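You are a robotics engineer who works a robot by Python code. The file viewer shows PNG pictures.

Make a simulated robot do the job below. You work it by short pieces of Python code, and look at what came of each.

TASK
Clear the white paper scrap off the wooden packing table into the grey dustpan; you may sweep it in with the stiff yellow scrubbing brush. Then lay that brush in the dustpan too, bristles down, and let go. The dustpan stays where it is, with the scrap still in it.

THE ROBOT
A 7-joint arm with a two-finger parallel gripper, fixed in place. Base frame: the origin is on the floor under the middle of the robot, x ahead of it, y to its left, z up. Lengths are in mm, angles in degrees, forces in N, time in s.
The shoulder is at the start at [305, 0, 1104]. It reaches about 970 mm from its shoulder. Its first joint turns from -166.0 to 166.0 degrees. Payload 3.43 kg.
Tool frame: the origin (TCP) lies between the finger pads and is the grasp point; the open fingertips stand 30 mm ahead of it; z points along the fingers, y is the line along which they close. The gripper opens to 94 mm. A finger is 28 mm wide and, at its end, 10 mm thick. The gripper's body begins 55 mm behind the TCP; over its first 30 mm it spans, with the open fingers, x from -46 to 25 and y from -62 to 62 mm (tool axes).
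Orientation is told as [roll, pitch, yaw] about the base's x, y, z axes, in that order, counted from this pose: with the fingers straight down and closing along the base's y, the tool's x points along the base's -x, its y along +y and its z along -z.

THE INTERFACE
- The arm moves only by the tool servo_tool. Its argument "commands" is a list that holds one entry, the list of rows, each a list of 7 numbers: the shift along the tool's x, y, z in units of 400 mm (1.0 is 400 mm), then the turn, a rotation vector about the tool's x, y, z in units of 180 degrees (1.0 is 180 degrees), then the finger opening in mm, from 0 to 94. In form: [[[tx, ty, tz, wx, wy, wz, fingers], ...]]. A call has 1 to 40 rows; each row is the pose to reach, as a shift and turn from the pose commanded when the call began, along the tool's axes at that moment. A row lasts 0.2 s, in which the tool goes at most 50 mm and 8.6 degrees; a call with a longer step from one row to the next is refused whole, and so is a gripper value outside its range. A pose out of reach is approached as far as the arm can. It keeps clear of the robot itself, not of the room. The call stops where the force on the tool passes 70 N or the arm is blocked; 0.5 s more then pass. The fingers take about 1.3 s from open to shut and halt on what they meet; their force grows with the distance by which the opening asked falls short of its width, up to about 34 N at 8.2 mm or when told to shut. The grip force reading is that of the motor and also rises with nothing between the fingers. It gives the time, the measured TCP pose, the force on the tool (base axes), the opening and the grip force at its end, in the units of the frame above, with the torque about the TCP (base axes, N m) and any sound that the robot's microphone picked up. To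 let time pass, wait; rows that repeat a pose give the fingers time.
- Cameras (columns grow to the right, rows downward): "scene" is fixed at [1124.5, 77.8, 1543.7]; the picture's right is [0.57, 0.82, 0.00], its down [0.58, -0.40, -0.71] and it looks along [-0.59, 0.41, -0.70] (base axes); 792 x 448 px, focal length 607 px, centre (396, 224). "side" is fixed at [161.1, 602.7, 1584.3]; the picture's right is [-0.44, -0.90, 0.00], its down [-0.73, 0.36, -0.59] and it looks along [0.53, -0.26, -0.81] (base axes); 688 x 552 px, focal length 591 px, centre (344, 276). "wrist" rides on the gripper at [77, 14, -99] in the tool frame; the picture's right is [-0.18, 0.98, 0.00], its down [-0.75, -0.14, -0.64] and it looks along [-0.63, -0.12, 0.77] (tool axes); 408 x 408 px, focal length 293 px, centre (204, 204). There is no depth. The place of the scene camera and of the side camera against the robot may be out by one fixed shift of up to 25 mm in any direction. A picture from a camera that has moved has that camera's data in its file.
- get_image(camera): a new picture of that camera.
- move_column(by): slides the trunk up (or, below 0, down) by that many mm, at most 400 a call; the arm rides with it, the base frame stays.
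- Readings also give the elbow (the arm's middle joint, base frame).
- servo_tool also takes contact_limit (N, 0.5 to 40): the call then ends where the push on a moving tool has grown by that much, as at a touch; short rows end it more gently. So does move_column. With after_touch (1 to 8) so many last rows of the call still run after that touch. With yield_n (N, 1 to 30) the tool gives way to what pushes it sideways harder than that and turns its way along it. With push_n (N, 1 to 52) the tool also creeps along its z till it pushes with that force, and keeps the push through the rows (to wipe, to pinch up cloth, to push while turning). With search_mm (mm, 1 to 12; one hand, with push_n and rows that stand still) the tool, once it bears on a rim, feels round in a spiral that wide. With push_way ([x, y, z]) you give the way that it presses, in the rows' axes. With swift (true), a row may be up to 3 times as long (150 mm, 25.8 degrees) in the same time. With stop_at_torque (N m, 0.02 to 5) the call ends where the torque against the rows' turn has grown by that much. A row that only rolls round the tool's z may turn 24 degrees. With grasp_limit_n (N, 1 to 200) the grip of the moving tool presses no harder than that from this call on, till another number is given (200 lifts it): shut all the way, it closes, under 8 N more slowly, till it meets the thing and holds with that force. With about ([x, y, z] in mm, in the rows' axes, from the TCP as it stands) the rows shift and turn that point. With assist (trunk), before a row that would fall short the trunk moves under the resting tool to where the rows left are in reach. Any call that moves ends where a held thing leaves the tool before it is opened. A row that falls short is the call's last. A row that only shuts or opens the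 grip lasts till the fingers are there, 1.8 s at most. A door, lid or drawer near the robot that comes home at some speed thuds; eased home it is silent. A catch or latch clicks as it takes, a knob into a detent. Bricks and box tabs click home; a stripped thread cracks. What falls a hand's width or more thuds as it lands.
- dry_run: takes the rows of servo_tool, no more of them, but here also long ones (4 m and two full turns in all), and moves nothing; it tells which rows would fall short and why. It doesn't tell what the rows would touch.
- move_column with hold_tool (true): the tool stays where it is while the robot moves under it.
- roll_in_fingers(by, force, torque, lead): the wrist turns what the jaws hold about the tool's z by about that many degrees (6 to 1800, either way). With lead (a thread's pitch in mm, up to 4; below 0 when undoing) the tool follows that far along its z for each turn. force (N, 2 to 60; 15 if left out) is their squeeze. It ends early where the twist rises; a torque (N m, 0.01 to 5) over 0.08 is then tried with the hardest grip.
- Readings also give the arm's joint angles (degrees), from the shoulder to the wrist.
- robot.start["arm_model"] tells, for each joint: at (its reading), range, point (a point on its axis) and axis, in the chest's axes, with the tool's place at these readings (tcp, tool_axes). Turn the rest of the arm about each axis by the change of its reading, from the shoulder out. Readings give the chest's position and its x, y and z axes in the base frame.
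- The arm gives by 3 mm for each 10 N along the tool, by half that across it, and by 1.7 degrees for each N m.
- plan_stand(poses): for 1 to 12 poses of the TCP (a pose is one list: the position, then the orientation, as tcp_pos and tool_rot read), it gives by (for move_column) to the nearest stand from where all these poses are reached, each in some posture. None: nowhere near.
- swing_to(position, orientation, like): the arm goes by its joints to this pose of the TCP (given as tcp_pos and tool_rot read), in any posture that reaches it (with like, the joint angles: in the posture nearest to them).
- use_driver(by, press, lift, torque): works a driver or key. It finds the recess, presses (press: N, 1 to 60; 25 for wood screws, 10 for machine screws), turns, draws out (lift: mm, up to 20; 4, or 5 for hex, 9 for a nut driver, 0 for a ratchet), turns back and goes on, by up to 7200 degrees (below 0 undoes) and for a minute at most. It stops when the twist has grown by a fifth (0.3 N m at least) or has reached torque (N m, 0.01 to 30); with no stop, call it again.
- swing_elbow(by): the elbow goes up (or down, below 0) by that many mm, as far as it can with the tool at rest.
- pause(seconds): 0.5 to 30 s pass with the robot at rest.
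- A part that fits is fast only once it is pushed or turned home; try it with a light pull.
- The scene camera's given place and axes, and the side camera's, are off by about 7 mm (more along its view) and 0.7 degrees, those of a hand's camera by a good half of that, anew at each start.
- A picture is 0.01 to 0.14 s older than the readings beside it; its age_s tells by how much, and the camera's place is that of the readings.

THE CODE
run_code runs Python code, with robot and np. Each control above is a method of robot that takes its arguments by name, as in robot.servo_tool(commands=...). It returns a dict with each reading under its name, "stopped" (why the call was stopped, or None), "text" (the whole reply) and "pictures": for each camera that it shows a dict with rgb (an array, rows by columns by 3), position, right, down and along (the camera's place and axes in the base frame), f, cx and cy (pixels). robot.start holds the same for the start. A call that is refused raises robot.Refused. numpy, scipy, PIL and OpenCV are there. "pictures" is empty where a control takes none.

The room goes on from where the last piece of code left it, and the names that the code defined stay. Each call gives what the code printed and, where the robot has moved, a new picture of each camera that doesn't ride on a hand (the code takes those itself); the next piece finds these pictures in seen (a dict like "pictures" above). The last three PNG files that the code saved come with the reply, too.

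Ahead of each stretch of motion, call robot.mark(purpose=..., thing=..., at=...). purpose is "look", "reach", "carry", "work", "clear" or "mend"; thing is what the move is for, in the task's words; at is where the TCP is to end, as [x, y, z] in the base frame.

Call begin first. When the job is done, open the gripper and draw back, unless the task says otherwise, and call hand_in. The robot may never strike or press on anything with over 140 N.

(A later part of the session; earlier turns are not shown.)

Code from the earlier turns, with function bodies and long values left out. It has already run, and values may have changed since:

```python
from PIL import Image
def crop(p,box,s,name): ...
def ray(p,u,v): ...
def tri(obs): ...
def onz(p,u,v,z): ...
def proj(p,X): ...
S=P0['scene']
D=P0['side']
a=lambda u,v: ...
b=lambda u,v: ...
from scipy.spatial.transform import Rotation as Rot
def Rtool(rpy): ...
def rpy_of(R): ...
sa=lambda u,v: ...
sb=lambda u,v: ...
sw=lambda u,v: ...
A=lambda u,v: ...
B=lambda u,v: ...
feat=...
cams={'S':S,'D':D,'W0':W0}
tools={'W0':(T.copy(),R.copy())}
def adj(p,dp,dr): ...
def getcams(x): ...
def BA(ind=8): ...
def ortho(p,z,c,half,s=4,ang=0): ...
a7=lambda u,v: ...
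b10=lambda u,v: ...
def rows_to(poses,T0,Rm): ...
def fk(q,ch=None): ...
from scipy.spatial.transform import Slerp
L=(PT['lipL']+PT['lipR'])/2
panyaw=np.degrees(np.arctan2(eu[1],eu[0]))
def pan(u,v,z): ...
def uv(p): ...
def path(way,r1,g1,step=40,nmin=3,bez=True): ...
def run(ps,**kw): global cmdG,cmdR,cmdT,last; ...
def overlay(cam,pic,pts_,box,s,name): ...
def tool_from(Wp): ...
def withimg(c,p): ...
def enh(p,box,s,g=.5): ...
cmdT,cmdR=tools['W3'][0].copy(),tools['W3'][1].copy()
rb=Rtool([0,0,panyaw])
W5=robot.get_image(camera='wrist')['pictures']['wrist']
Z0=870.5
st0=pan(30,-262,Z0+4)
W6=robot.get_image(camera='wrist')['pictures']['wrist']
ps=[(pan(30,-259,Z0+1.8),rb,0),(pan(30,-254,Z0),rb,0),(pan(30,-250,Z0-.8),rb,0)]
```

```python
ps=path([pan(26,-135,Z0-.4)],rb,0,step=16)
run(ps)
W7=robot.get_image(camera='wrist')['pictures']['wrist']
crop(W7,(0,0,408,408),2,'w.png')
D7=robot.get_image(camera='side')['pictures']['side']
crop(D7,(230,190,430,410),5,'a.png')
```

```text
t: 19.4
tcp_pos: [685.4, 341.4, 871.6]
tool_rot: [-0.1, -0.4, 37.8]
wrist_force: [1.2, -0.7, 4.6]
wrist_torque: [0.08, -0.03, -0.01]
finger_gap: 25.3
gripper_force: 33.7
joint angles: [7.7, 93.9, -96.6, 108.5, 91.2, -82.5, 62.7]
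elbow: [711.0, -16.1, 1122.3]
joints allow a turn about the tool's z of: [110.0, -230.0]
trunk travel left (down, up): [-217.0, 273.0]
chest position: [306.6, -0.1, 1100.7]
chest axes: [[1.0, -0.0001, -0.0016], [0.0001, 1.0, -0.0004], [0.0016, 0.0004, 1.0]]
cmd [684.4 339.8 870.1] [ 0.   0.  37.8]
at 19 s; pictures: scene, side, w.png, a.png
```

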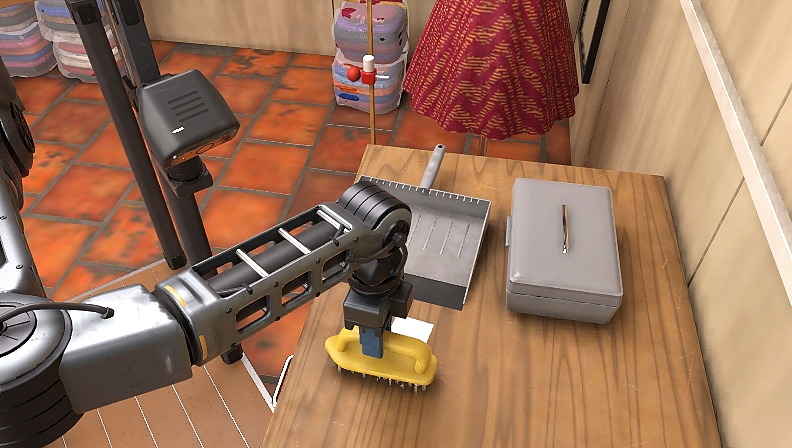

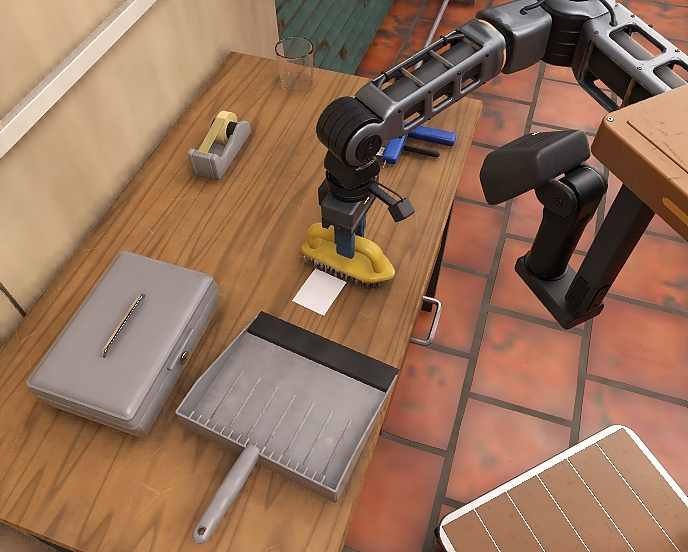

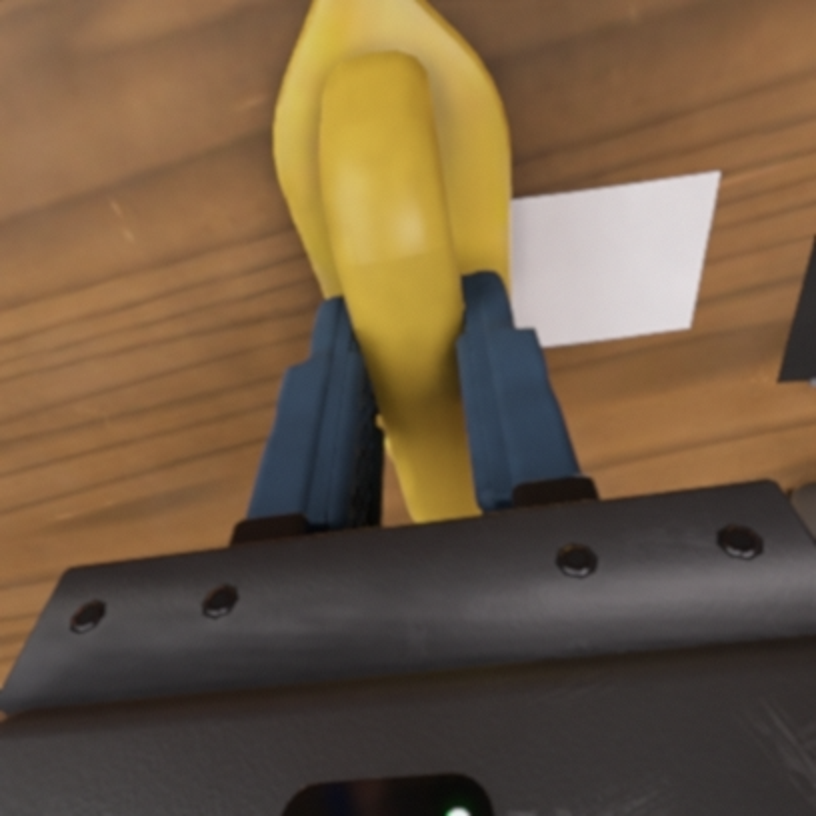

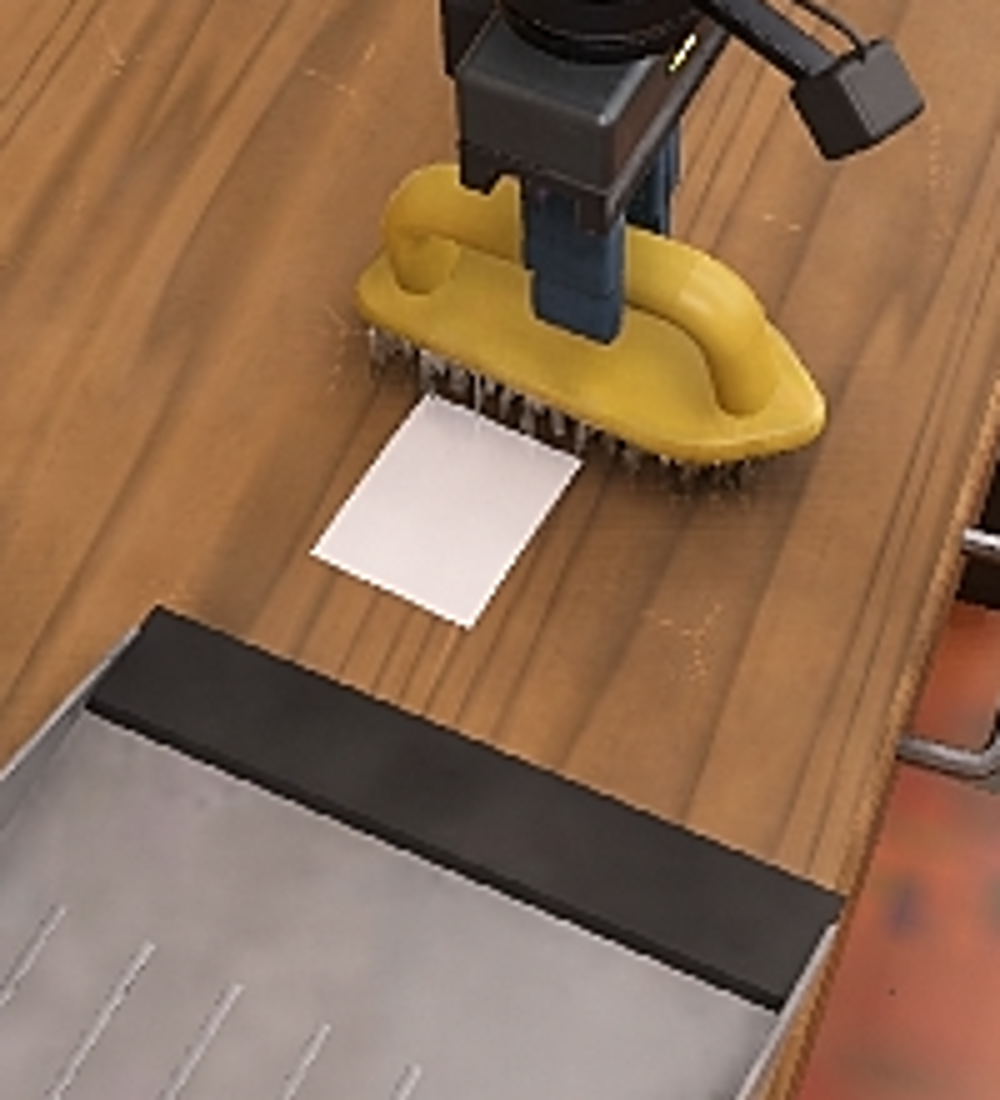

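```python
ps=path([pan(21,-82,Z0-.3)],rb,0,step=14)
run(ps)
W8=robot.get_image(camera='wrist')['pictures']['wrist']
crop(W8,(0,0,408,408),2,'w.png')
D8=robot.get_image(camera='side')['pictures']['side']
crop(D8,(230,190,430,410),5,'a.png')
```

```text
t: 21.0
tcp_pos: [648.7, 379.6, 870.7]
tool_rot: [-0.1, -0.4, 37.8]
wrist_force: [1.3, 0.0, 2.4]
wrist_torque: [0.0, -0.02, -0.01]
finger_gap: 25.3
gripper_force: 34.3
joint angles: [1.8, 93.2, -96.0, 108.4, 90.8, -83.3, 68.6]
elbow: [709.2, 23.5, 1119.1]
joints allow a turn about the tool's z of: [100.0, -240.0]
trunk travel left (down, up): [-217.0, 273.0]
chest position: [306.6, 0.0, 1100.7]
chest axes: [[1.0, -0.0001, -0.0016], [0.0001, 1.0, -0.0006], [0.0016, 0.0006, 1.0]]
cmd [648.  378.6 870.2] [ 0.   0.  37.8]
at 21 s; pictures: scene, side, w.png, a.png
```

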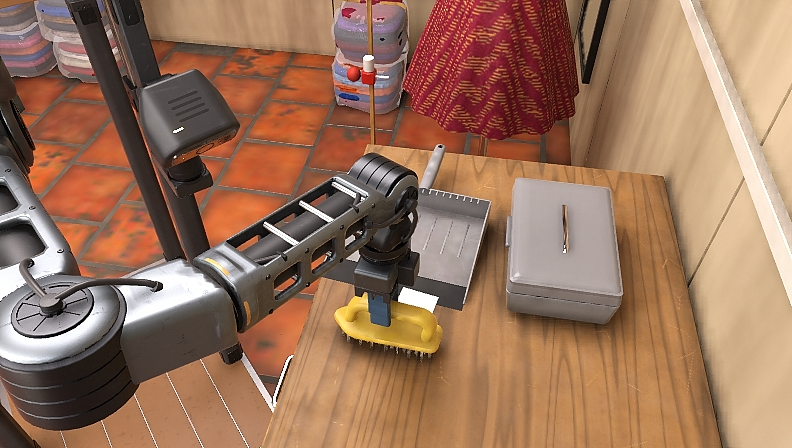

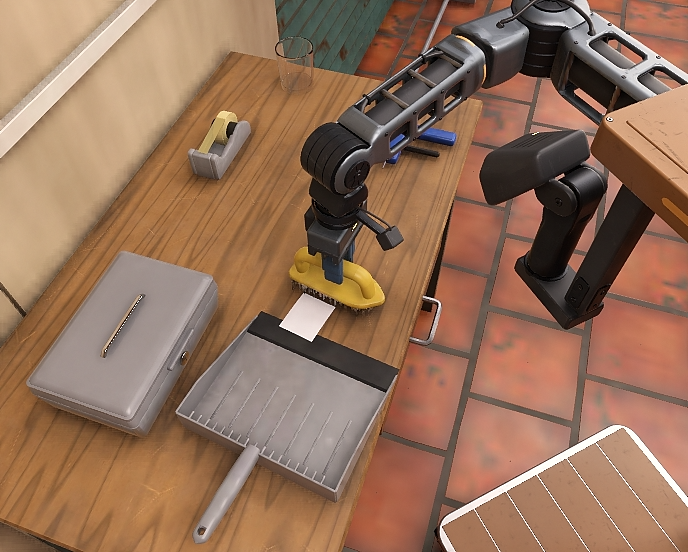

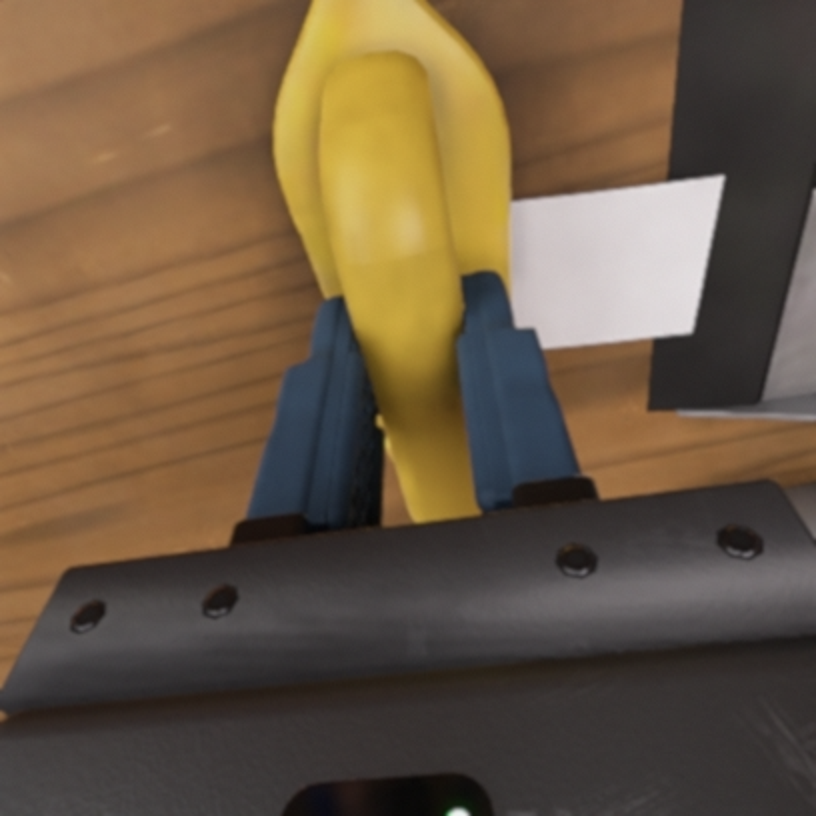

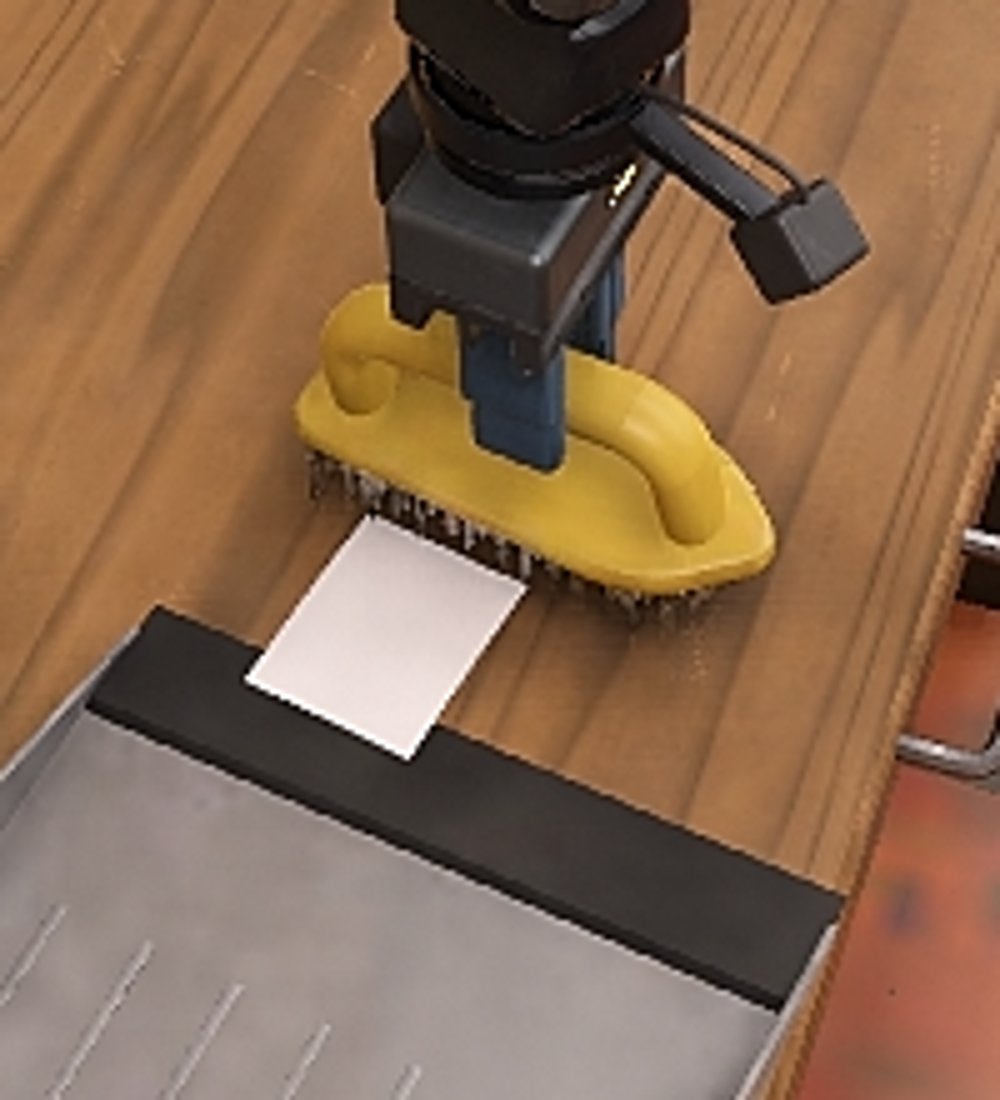

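```python
from scipy.ndimage import map_coordinates
cams['W8']=W8;tools['W8']=tool_from(W8);cams['W7']=W7;tools['W7']=tool_from(W7);cams['W6']=W6;tools['W6']=tool_from(W6)
feat['p4'][0].append(('W6',(1357-816)/2,196/2));feat['p3'][0].append(('W6',(1434-816)/2,317/2));feat['p1'][0].append(('W6',(1584-816)/2,35/2))
feat['lipR'][0].extend([('W7',778/2,382/2),('W8',647/2,410/2)])
feat['needle'][0].append(('W6',(982-816)/2,390/2));feat['tag1'][0].append(('W6',(976-816)/2,481/2));feat['tag2'][0].append(('W6',(935-816)/2,491/2))
cams['S']=S
xx,C,PT=BA()
Lold=L.copy()
L=(PT['lipL']+PT['lipR'])/2;print('L',L,Lold,np.degrees(np.arctan2(*(PT['lipR']-PT['lipL'])[[1,0]])))
ZT=xx[21]
def profile(cam,pic,us,vs,z):
    g=np.asarray(pic['rgb']).astype(float).mean(2)
    out=[]
    for v in vs:
        q=np.array([proj(cam,pan(u,v,z)) for u in us])-.5
        out.append(map_coordinates(g,[q[:,1],q[:,0]],order=1).mean())
    return np.array(out)
vs=np.r_[np.arange(-5,6,1.),np.arange(34,56,1.)]
pS=profile(C['S'],S,np.arange(20,100,1.),vs,ZT);pD=profile(C['D'],D,np.arange(20,100,1.),vs,ZT);pW=profile(C['W8'],W8,np.arange(85,108,1.),vs,ZT)
print(np.c_[vs,pS,pD,pW])
for k in ('S','D','W8'):print(k,uv(C[k]['position']))
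print('tcp',uv(tools['W8'][0]),uv(cmdT))
for q in [(370,516),(527,589),(409,759),(245,681)]:print(uv(onz(C['D'],230+q[0]/5,190+q[1]/5,ZT+1)))
for q in [(297,405),(773,535)]:print('brush',uv(onz(C['D'],230+q[0]/5,190+q[1]/5,ZT+33)))
```

```text
cost 27.823201985744532 144 
 [[ -8.7   2.8   2.9]
 [  0.1  -0.   -0.2]
 [  1.6  -0.8  -1.2]
 [  0.6  -0.5   0.2]
 [  5.4  -0.5  -3.1]
 [ -0.2   0.1   0.4]
 [-16.9   4.5   3.8]] [779.4  13.2  30.5] 2.4979320749547957
p1 [667.9 307.2 779.4] [0.7 1.1 2.5]
p2 [693.5 362.6 779.6] [1.1 1.4 2.5]
p3 [761.6 330.4 779.4] [1.  1.2 2.5]
p4 [736.  275.8 779.4] [0.8 0.9 2.5]
lipL [484.7 359.6 779.2] [1.3 1.7 2.6]
lipR [676.  508.2 779.4] [1.2 2.  2.6]
lipL2 [458.7 396.6 783.3] [1.3 1.9 2.9]
lipR2 [646.1 542.2 785.2] [1.5 2.4 2.8]
backL [352.1 527.4 825.3] [1.8 2.6 3.1]
backR [544.4 678.3 826.5] [1.8 3.  2.9]
hole [378.1 693.8 837.3] [2.  3.3 3.2]
corner [ 961.  -113.9  779.4] [3.  2.1 2.6]
needle [868.8 180.8 789.6] [2.2 1.  3.1]
tag1 [924.7 190.2 789.4] [2.3 1.1 2.8]
tag2 [943.8 173.8 787.2] [2.4 1.2 2.8]
trig [854.2  64.2 789.4] [2.3 1.3 3.4]
[ 1.2 -1.3 -0.6  0.1  0.2 -0.   1.8  0.4 -2.6  0.3 -0.9  0.5 -0.7 -0.6
 -0.   0.  -0.   0.2  0.1  0.1  0.8 -0.5 -1.2  0.1  0.2  0.2  0.5 -0.2
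  0.8 -0.5  0.1  1.1  0.4 -0.1  0.3  0.  -0.   0.1  0.2  0.   0.3  0.3
 -0.1  0.2 -0.6 -0.3 -1.1 -0.2  0.5  0.1  0.  -0.3  0.  -0.   0.2 -0.3
  0.3  0.3  0.1 -0.   0.5 -0.3  0.5 -0.2 -0.3 -0.4 -0.4 -0.1 -0.2 -2.5
  1.7  3.  -1.6  0.  -0.7  0.  -0.5 -0.   1.2 -0.2  1.2  0.1 -2.1  0.1
 -0.8 -0.   0.3 -0.1  0.2  0.1  0.4 -0.1  0.3  0.   1.6  0.6  0.9  0.9
 -0.  -0.7  1.2  1.1 -0.1 -0.9 -0.  -0.5 -1.9  0.3 -0.3 -0.1 -0.4 -0.7
  0.2  0.4 -0.3 -0.5 -0.1 -0.3 -0.2 -0.2 -0.2]
L [580.4 433.9 779.3] [581.1 430.5 781.7] 37.83225573517076
[[ -5.  145.8 119.3  84.1]
 [ -4.  148.1 119.4  83.8]
 [ -3.  153.7 121.4  83.6]
 [ -2.  153.1 127.4  75.7]
 [ -1.  125.4 123.7  55.7]
 [  0.   82.3  87.7  42.4]
 [  1.   63.1  51.1  41.1]
 [  2.   67.4  47.   41.4]
 [  3.   72.4  52.5  41.3]
 [  4.   73.7  54.7  41.2]
 [  5.   74.   55.   41.6]
 [ 34.   79.1  61.1  46.4]
 [ 35.   79.5  60.7  46.9]
 [ 36.   79.9  60.6  47.4]
 [ 37.   80.2  61.4  47.3]
 [ 38.   80.4  59.5  47.4]
 [ 39.   80.4  48.7  47.6]
 [ 40.   80.5  39.3  47.5]
 [ 41.   80.6  37.2  47.2]
 [ 42.   80.4  32.4  47.1]
 [ 43.   80.1  31.7  47.1]
 [ 44.   79.8  75.4  46.5]
 [ 45.   78.6 139.8  43. ]
 [ 46.   71.8 155.6  42.5]
 [ 47.   60.5 147.6  72.3]
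 [ 48.   70.5 144.8 111.7]
 [ 49.  118.8 145.5 127.1]
 [ 50.  171.2 146.5 127.8]
 [ 51.  188.1 147.5 128.4]
 [ 52.  181.5 148.4 129.6]
 [ 53.  176.2 149.2 130.7]
 [ 54.  175.2 149.7 131.7]
 [ 55.  175.6 149.7 132. ]]
S [ 195.6 -593.5 1550.4]
D [-237.5  402.9 1586.9]
W8 [-62.1 -72.9 976. ]
tcp [ 20.8 -86.6 874.4] [ 19.5 -85.1 870.2]
[ 74.6 -60.1 780.4]
[ 14.8 -56.8 780.4]
[ 19.8  15.7 780.4]
[ 80.3  13.2 780.4]
brush [104.7 -70.1 812.4]
brush [-56.2 -90.3 812.4]
at 21 s; pictures: none, as the robot has not moved
```

```python
rc=Rtool([0,0,panyaw+2.8]);sl=Slerp([0,1],Rot.from_matrix([rb,rc]))
def zramp(vb): return Z0+float(np.clip((vb+28)*0.19,0,8.1))
vbs=[-80,-69,-57,-46,-36,-28,-20,-12,-6]
us=np.interp(vbs,[-85,-6],[19.5,11])
ps=[(pan(u,v,zramp(v)-(0.2 if v<-30 else 0)),sl(min(1,(v+85)/49)).as_matrix(),0) for u,v in zip(us,vbs)]
robot.mark(purpose='work',thing='white paper scrap',at=[float(v) for v in pan(8,30,Z0+8.5)])
run(ps)
W9=robot.get_image(camera='wrist')['pictures']['wrist']
crop(W9,(0,0,408,408),2,'w.png')
D9=robot.get_image(camera='side')['pictures']['side']
crop(D9,(210,220,410,440),5,'a.png')
```

```text
t: 23.3
tcp_pos: [593.6, 436.3, 874.6]
tool_rot: [0.0, -0.2, 40.6]
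wrist_force: [0.2, 0.4, -0.6]
wrist_torque: [-0.04, 0.06, -0.01]
finger_gap: 25.3
gripper_force: 33.6
joint angles: [-8.0, 93.9, -96.0, 106.0, 91.8, -83.2, 73.1]
elbow: [698.6, 94.0, 1122.1]
joints allow a turn about the tool's z of: [100.0, -240.0]
trunk travel left (down, up): [-217.0, 273.0]
chest position: [306.6, 0.7, 1098.7]
chest axes: [[1.0, 0.0, -0.0016], [0.0, 1.0, -0.0008], [0.0016, 0.0008, 1.0]]
cmd [592.7 435.9 874.7] [ 0.   0.  40.6]
at 23 s; pictures: scene, side, w.png, a.png
```

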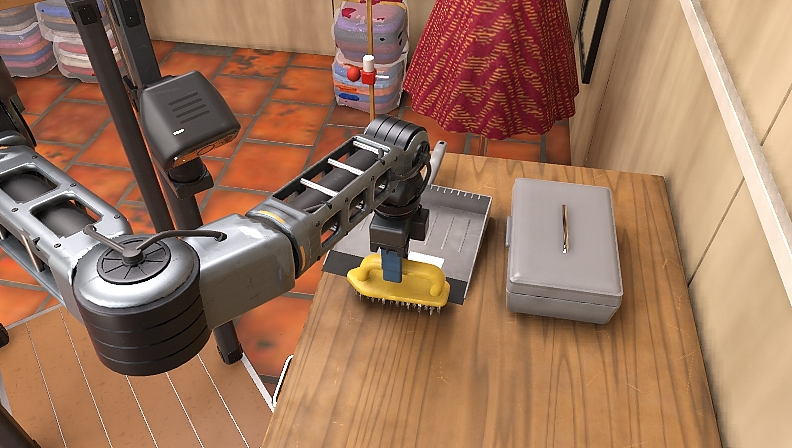

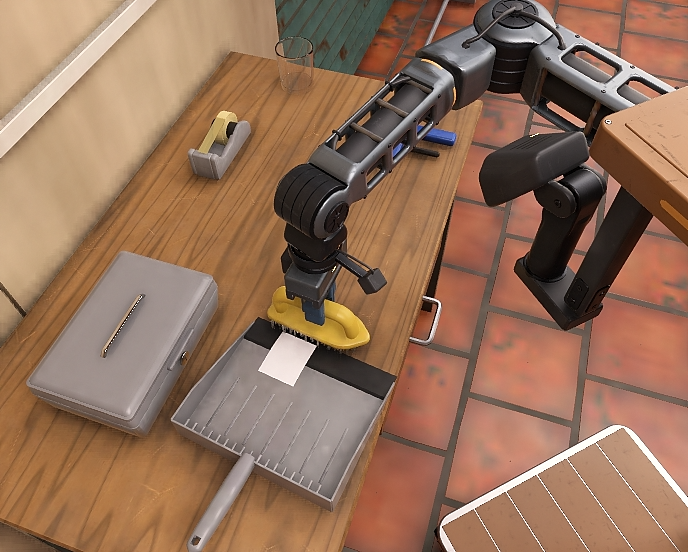

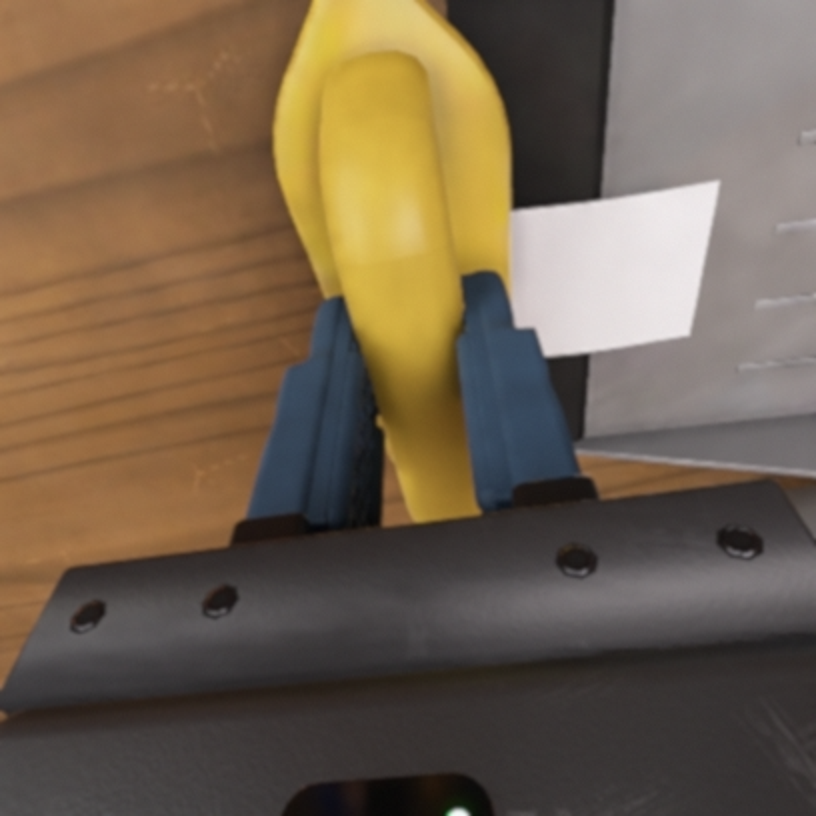

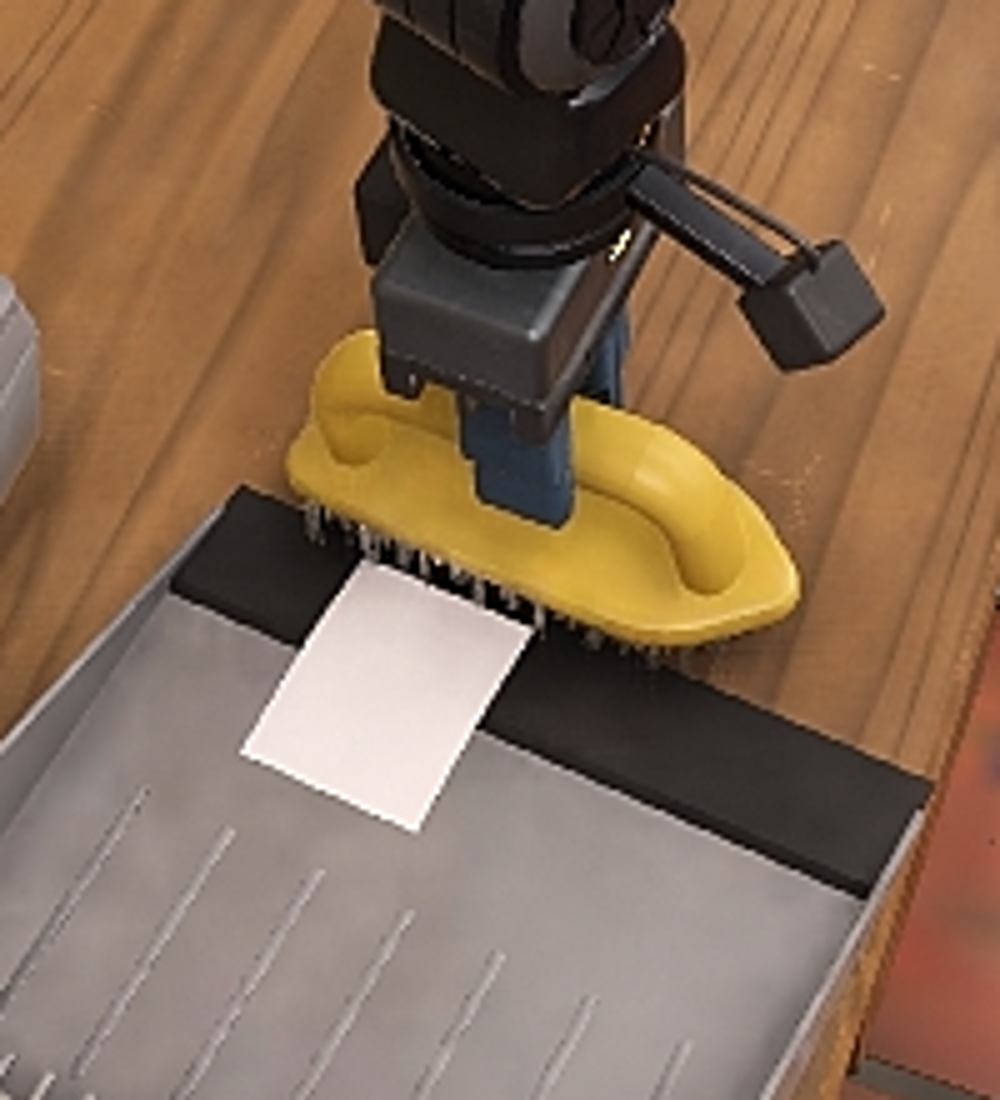

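```python
f9=lambda q,z:uv(onz(C['D'],210+q[0]/5,220+q[1]/5,z))
f8=lambda q,z:uv(onz(C['D'],230+q[0]/5,190+q[1]/5,z))
print('lip now',f9((243,484),ZT),f9((934,781),ZT),'before',f8((157,604),ZT),f8((845,898),ZT))
for q in [(362,560),(534,628),(417,831),(241,753)]:print([f9(q,ZT+h) for h in (2,6,10)])
cams['W9']=W9;tools['W9']=tool_from(W9);C=getcams(xx)
print('tcp',uv(tools['W9'][0]))
print(uv(tri([(C['D'],210+417/5,220+831/5),(C['W9'],720/2,180/2)])[0]),uv(tri([(C['D'],210+241/5,220+753/5),(C['W9'],690/2,335/2)])[0]))
print('before',uv(tri([(C['D'],230+409/5,190+759/5),(C['W8'],725/2,175/2)])[0]),uv(tri([(C['D'],230+245/5,190+681/5),(C['W8'],693/2,332/2)])[0]))
crop(seen['scene'],(310,200,500,330),7,'b.png')
crop(D9,(250,310,340,395),12,'a.png')
```

```text
lip now [119.2  11.6 779.4] [-122.8   12.2  779.4] before [121.   -0.3 779.4] [-121.5    0.7  779.4]
[array([ 69.7,  20.7, 781.4]), array([ 68.2,  22.6, 785.4]), array([ 66.7,  24.5, 789.4])]
[array([  9.3,  18.8, 781.4]), array([  8.1,  20.7, 785.4]), array([  6.9,  22.6, 789.4])]
[array([  8.8,  94.9, 781.4]), array([  7.6,  96.4, 785.4]), array([  6.4,  97.9, 789.4])]
[array([ 69.3,  95.5, 781.4]), array([ 67.8,  97. , 785.4]), array([ 66.3,  98.5, 789.4])]
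tcp [ 12.4  -6.1 874.8]
[  8.7  95.2 782.4] [ 69.4  95.6 781.9]
before [ 20.3  16.2 781.8] [ 80.9  13.2 781.4]
at 23 s; pictures: b.png, a.png
```

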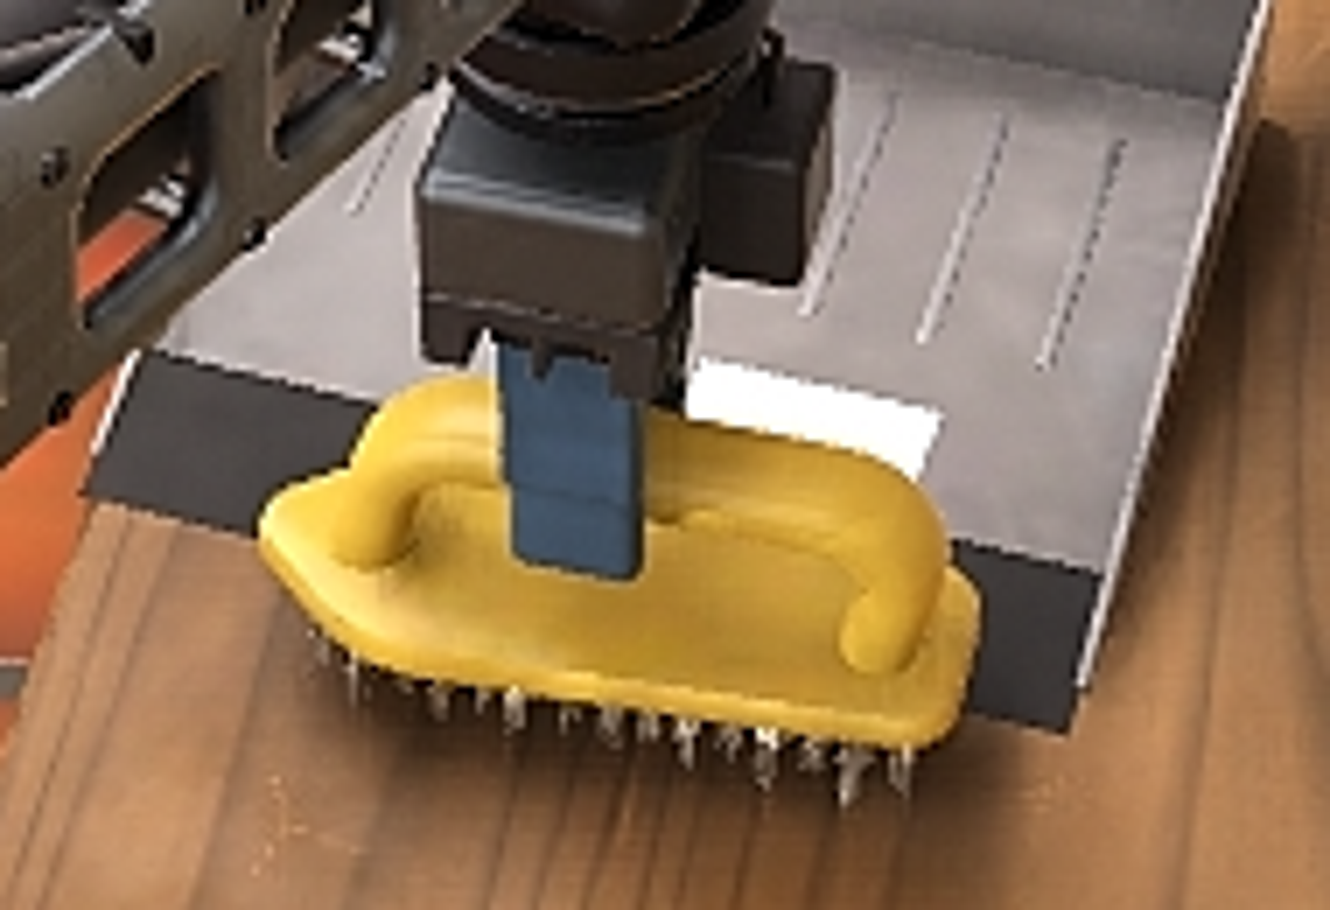

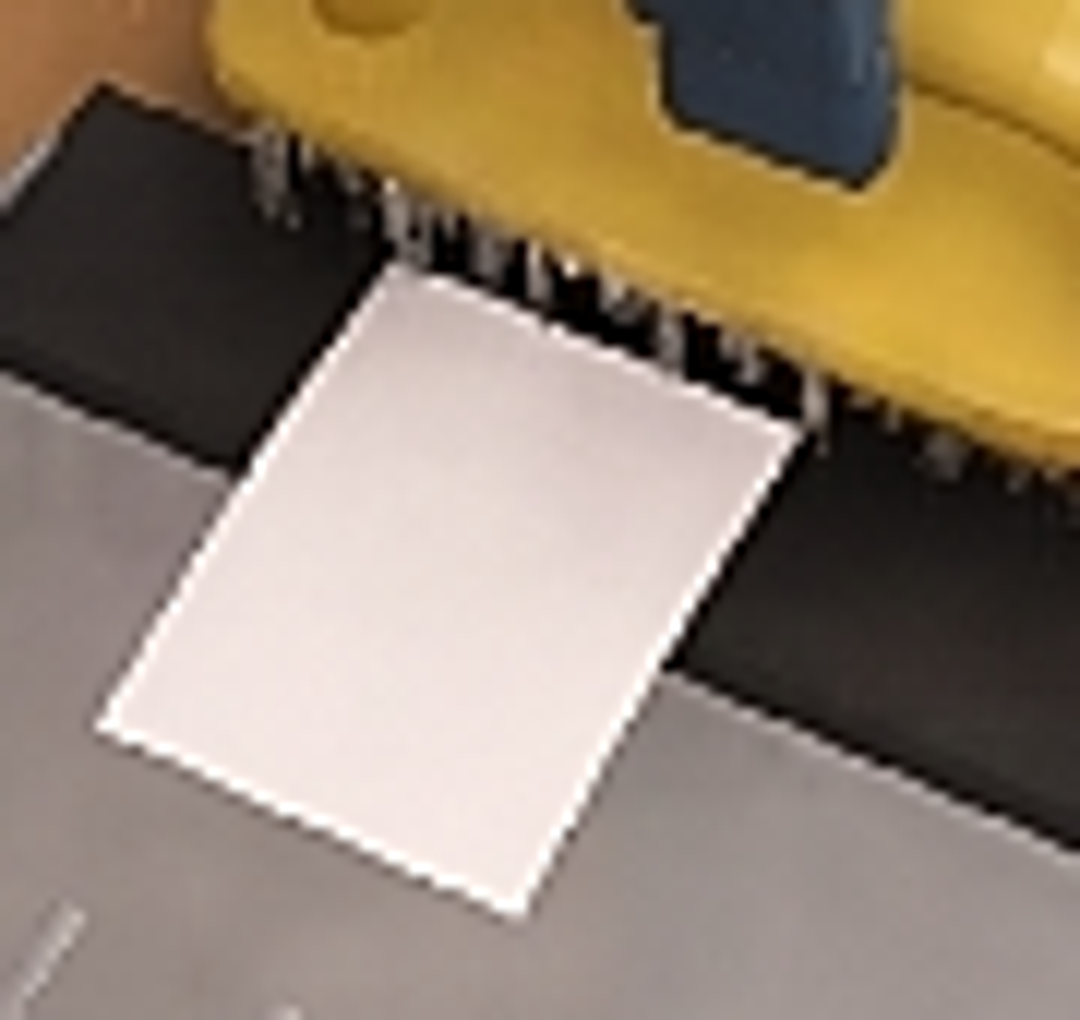

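```python
m=robot.pause(seconds=0.8);print(m['mean force'])
fz=m['mean force'][2]+1.0
extra=float(np.clip(fz*0.3,0,1))+ (0.4 if fz>0.2 else 0.0)
print('extra',extra)
zc=cmdT[2]
# ridge at v=54.3 -> leading edge there when the TCP is at v=26.3
vbs=[-3,3,9,15,21,26.3,31,34]
ps=[(pan(np.interp(v,[-6,34],[11,6]),v,zc+extra+0.19*(min(v,26.3)+6)),rc,0) for v in vbs]
robot.mark(purpose='work',thing='white paper scrap',at=[float(v) for v in ps[-1][0]])
run(ps)
W10=robot.get_image(camera='wrist')['pictures']['wrist']
crop(W10,(0,0,408,408),2,'w.png')
D10=robot.get_image(camera='side')['pictures']['side']
crop(D10,(210,220,410,440),5,'a.png')
```

```text
[0.08, 0.12, -1.57]
extra 0.0
t: 25.9
tcp_pos: [565.2, 463.7, 879.3]
tool_rot: [-0.1, -0.2, 40.6]
wrist_force: [0.2, 0.4, -1.3]
wrist_torque: [-0.01, 0.06, -0.02]
finger_gap: 25.3
gripper_force: 34.3
joint angles: [-12.9, 93.7, -95.1, 104.2, 92.1, -84.1, 76.2]
elbow: [690.0, 128.2, 1122.3]
joints allow a turn about the tool's z of: [90.0, -240.0]
trunk travel left (down, up): [-217.0, 273.0]
chest position: [306.6, 0.8, 1098.7]
chest axes: [[1.0, -0.0001, -0.0016], [0.0, 1.0, -0.0009], [0.0016, 0.0009, 1.0]]
cmd [564.3 464.4 880.8] [ 0.   0.  40.6]
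at 26 s; pictures: scene, side, w.png, a.png
```

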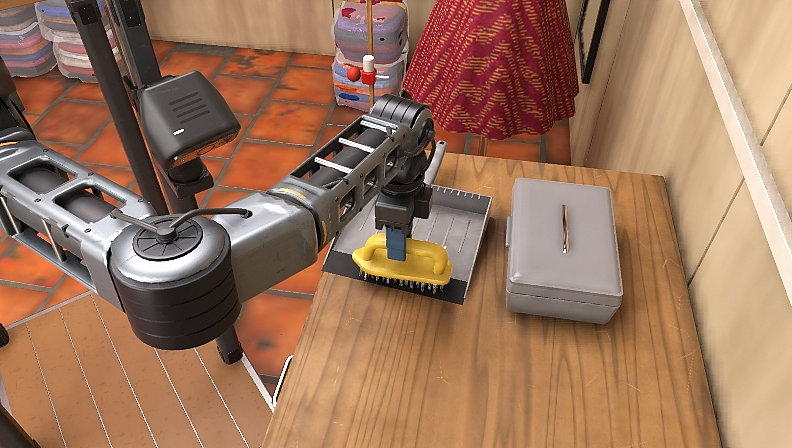

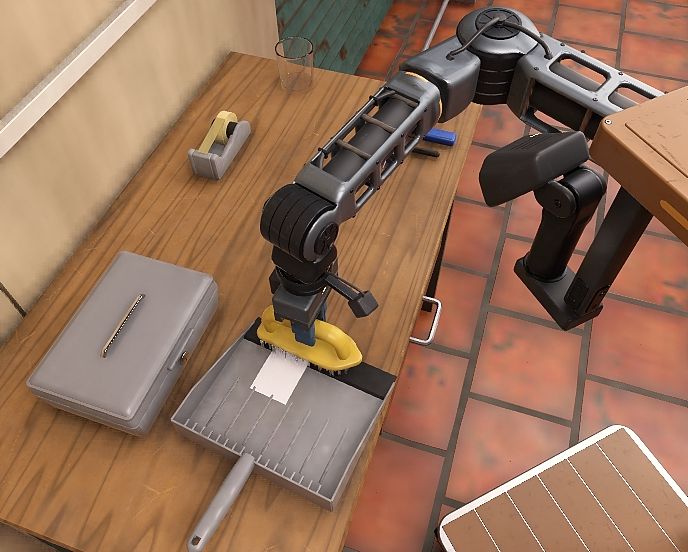

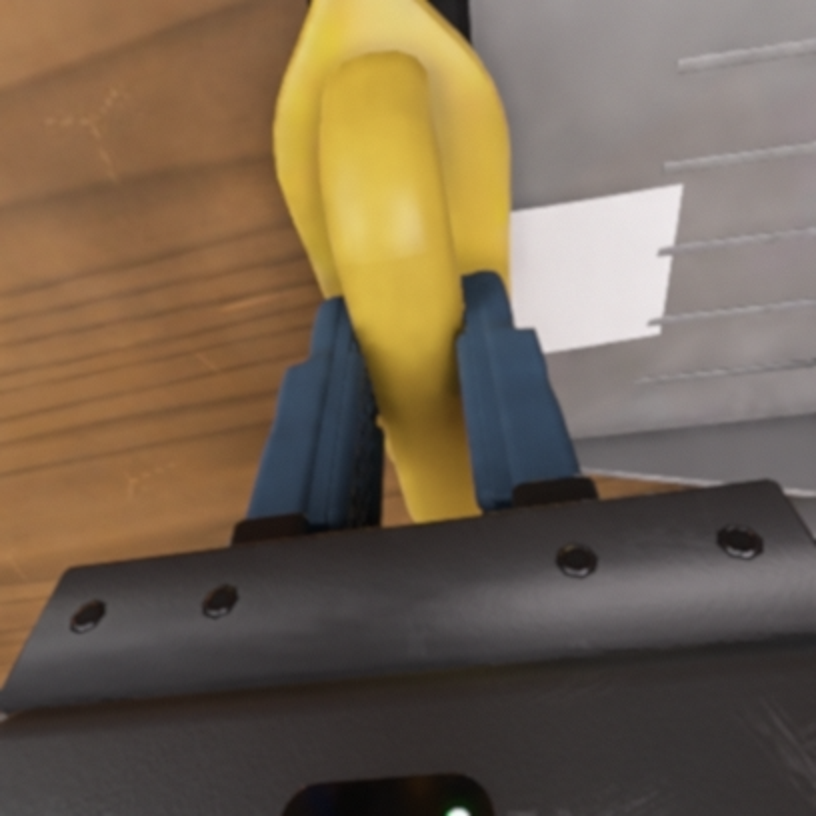

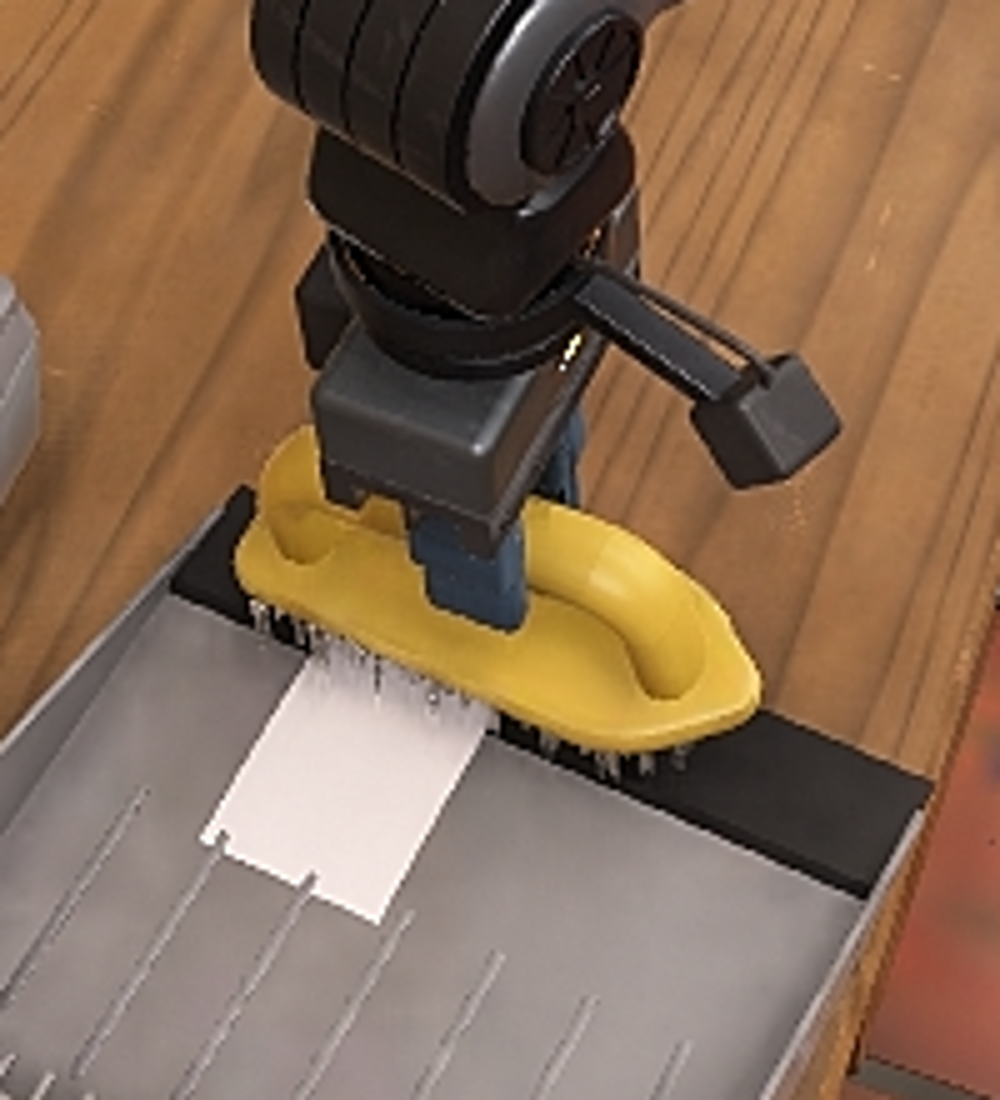

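```python
print('front edge',f9((378,923),ZT+2.5),f9((199,838),ZT+2.5),'lip',f9((243,484),ZT))
zprev=lambda v:zc+0.19*(min(v,26.3)+6)
robot.mark(purpose='work',thing='white paper scrap',at=[float(v) for v in pan(6,32,zprev(32))])
ps=[(pan(6,31,883.5),rc,0),(pan(6,21,884),rc,0),(pan(6,13,882),rc,0),(pan(6,11,878.2),rc,0),(pan(6,11,zprev(11)-1.6),rc,0)]
run(ps)
m=robot.pause(seconds=0.8);print(m['mean force'])
D11=robot.get_image(camera='side')['pictures']['side']
crop(D11,(210,220,410,440),5,'a.png')
```

```text
front edge [  4.7 125.6 781.9] [ 66.  125.2 781.9] lip [119.2  11.6 779.4]
t: 27.1
tcp_pos: [579.1, 446.7, 876.7]
tool_rot: [0.0, -0.3, 40.6]
wrist_force: [-0.1, -0.8, -1.0]
wrist_torque: [0.01, 0.01, 0.0]
finger_gap: 25.3
gripper_force: 33.7
joint angles: [-10.0, 93.6, -95.8, 105.9, 91.6, -83.4, 75.0]
elbow: [693.5, 108.5, 1122.4]
joints allow a turn about the tool's z of: [100.0, -240.0]
trunk travel left (down, up): [-217.0, 273.0]
chest position: [306.2, 0.5, 1099.7]
chest axes: [[1.0, 0.0, -0.0016], [0.0, 1.0, -0.0008], [0.0016, 0.0008, 1.0]]
cmd [578.4 446.2 876.3] [ 0.   0.  40.6]
[-0.05, 0.2, -0.81]
at 28 s; pictures: scene, side, a.png
```

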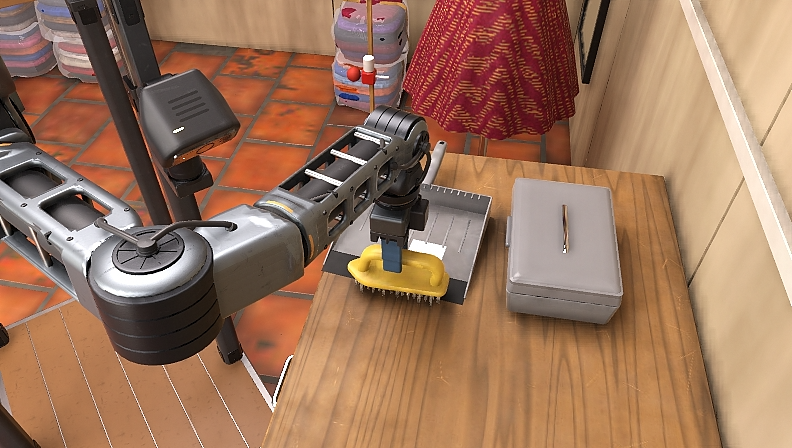

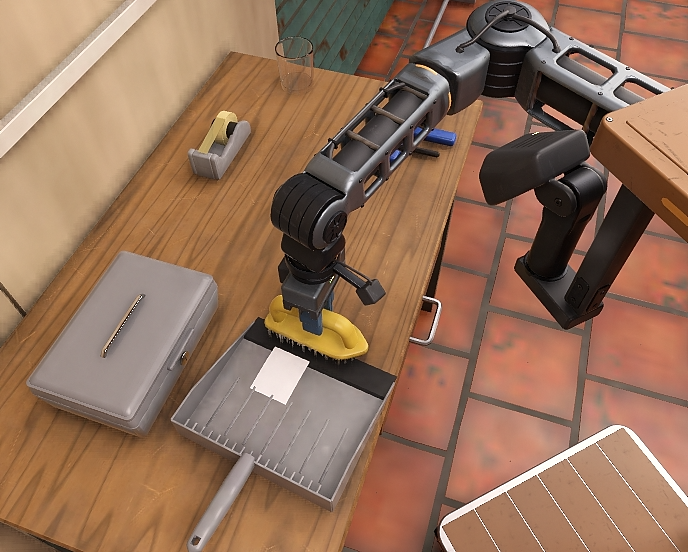

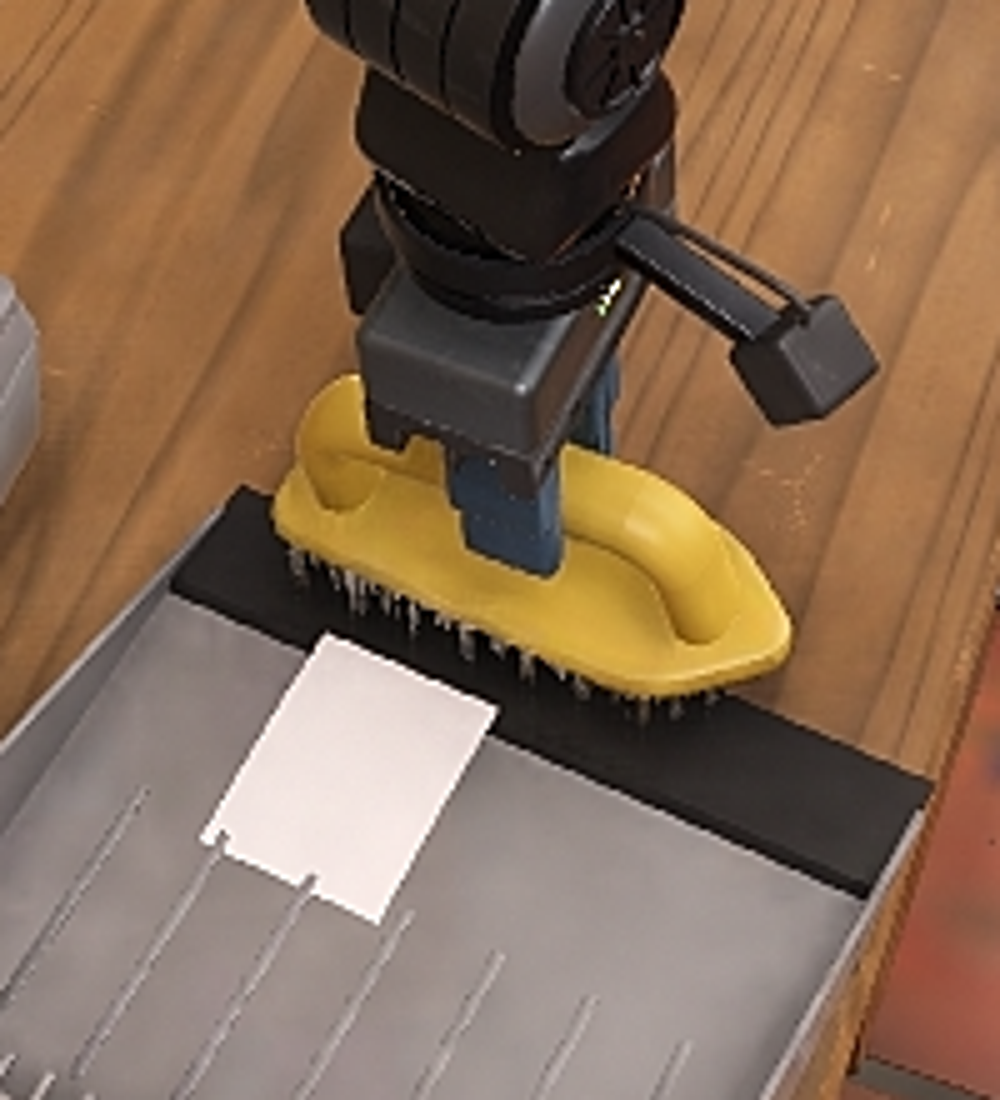

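```python
ps=[(pan(6,v,zprev(v)-1.7),rc,0) for v in (14,20,26.3,30,32)]
run(ps)
D12=robot.get_image(camera='side')['pictures']['side']
crop(D12,(210,220,410,440),5,'a.png')
```

```text
t: 29.3
tcp_pos: [566.6, 462.7, 879.3]
tool_rot: [0.0, -0.2, 40.6]
wrist_force: [0.1, 0.1, -0.2]
wrist_torque: [0.04, -0.02, -0.03]
finger_gap: 25.3
gripper_force: 33.8
joint angles: [-12.7, 93.5, -95.3, 104.3, 91.7, -84.0, 76.2]
elbow: [690.2, 125.1, 1122.3]
joints allow a turn about the tool's z of: [100.0, -240.0]
trunk travel left (down, up): [-217.0, 273.0]
chest position: [306.2, 0.6, 1099.7]
chest axes: [[1.0, 0.0, -0.0016], [0.0, 1.0, -0.0009], [0.0016, 0.0009, 1.0]]
cmd [565.5 462.8 879.1] [ 0.   0.  40.6]
at 29 s; pictures: scene, side, a.png
```

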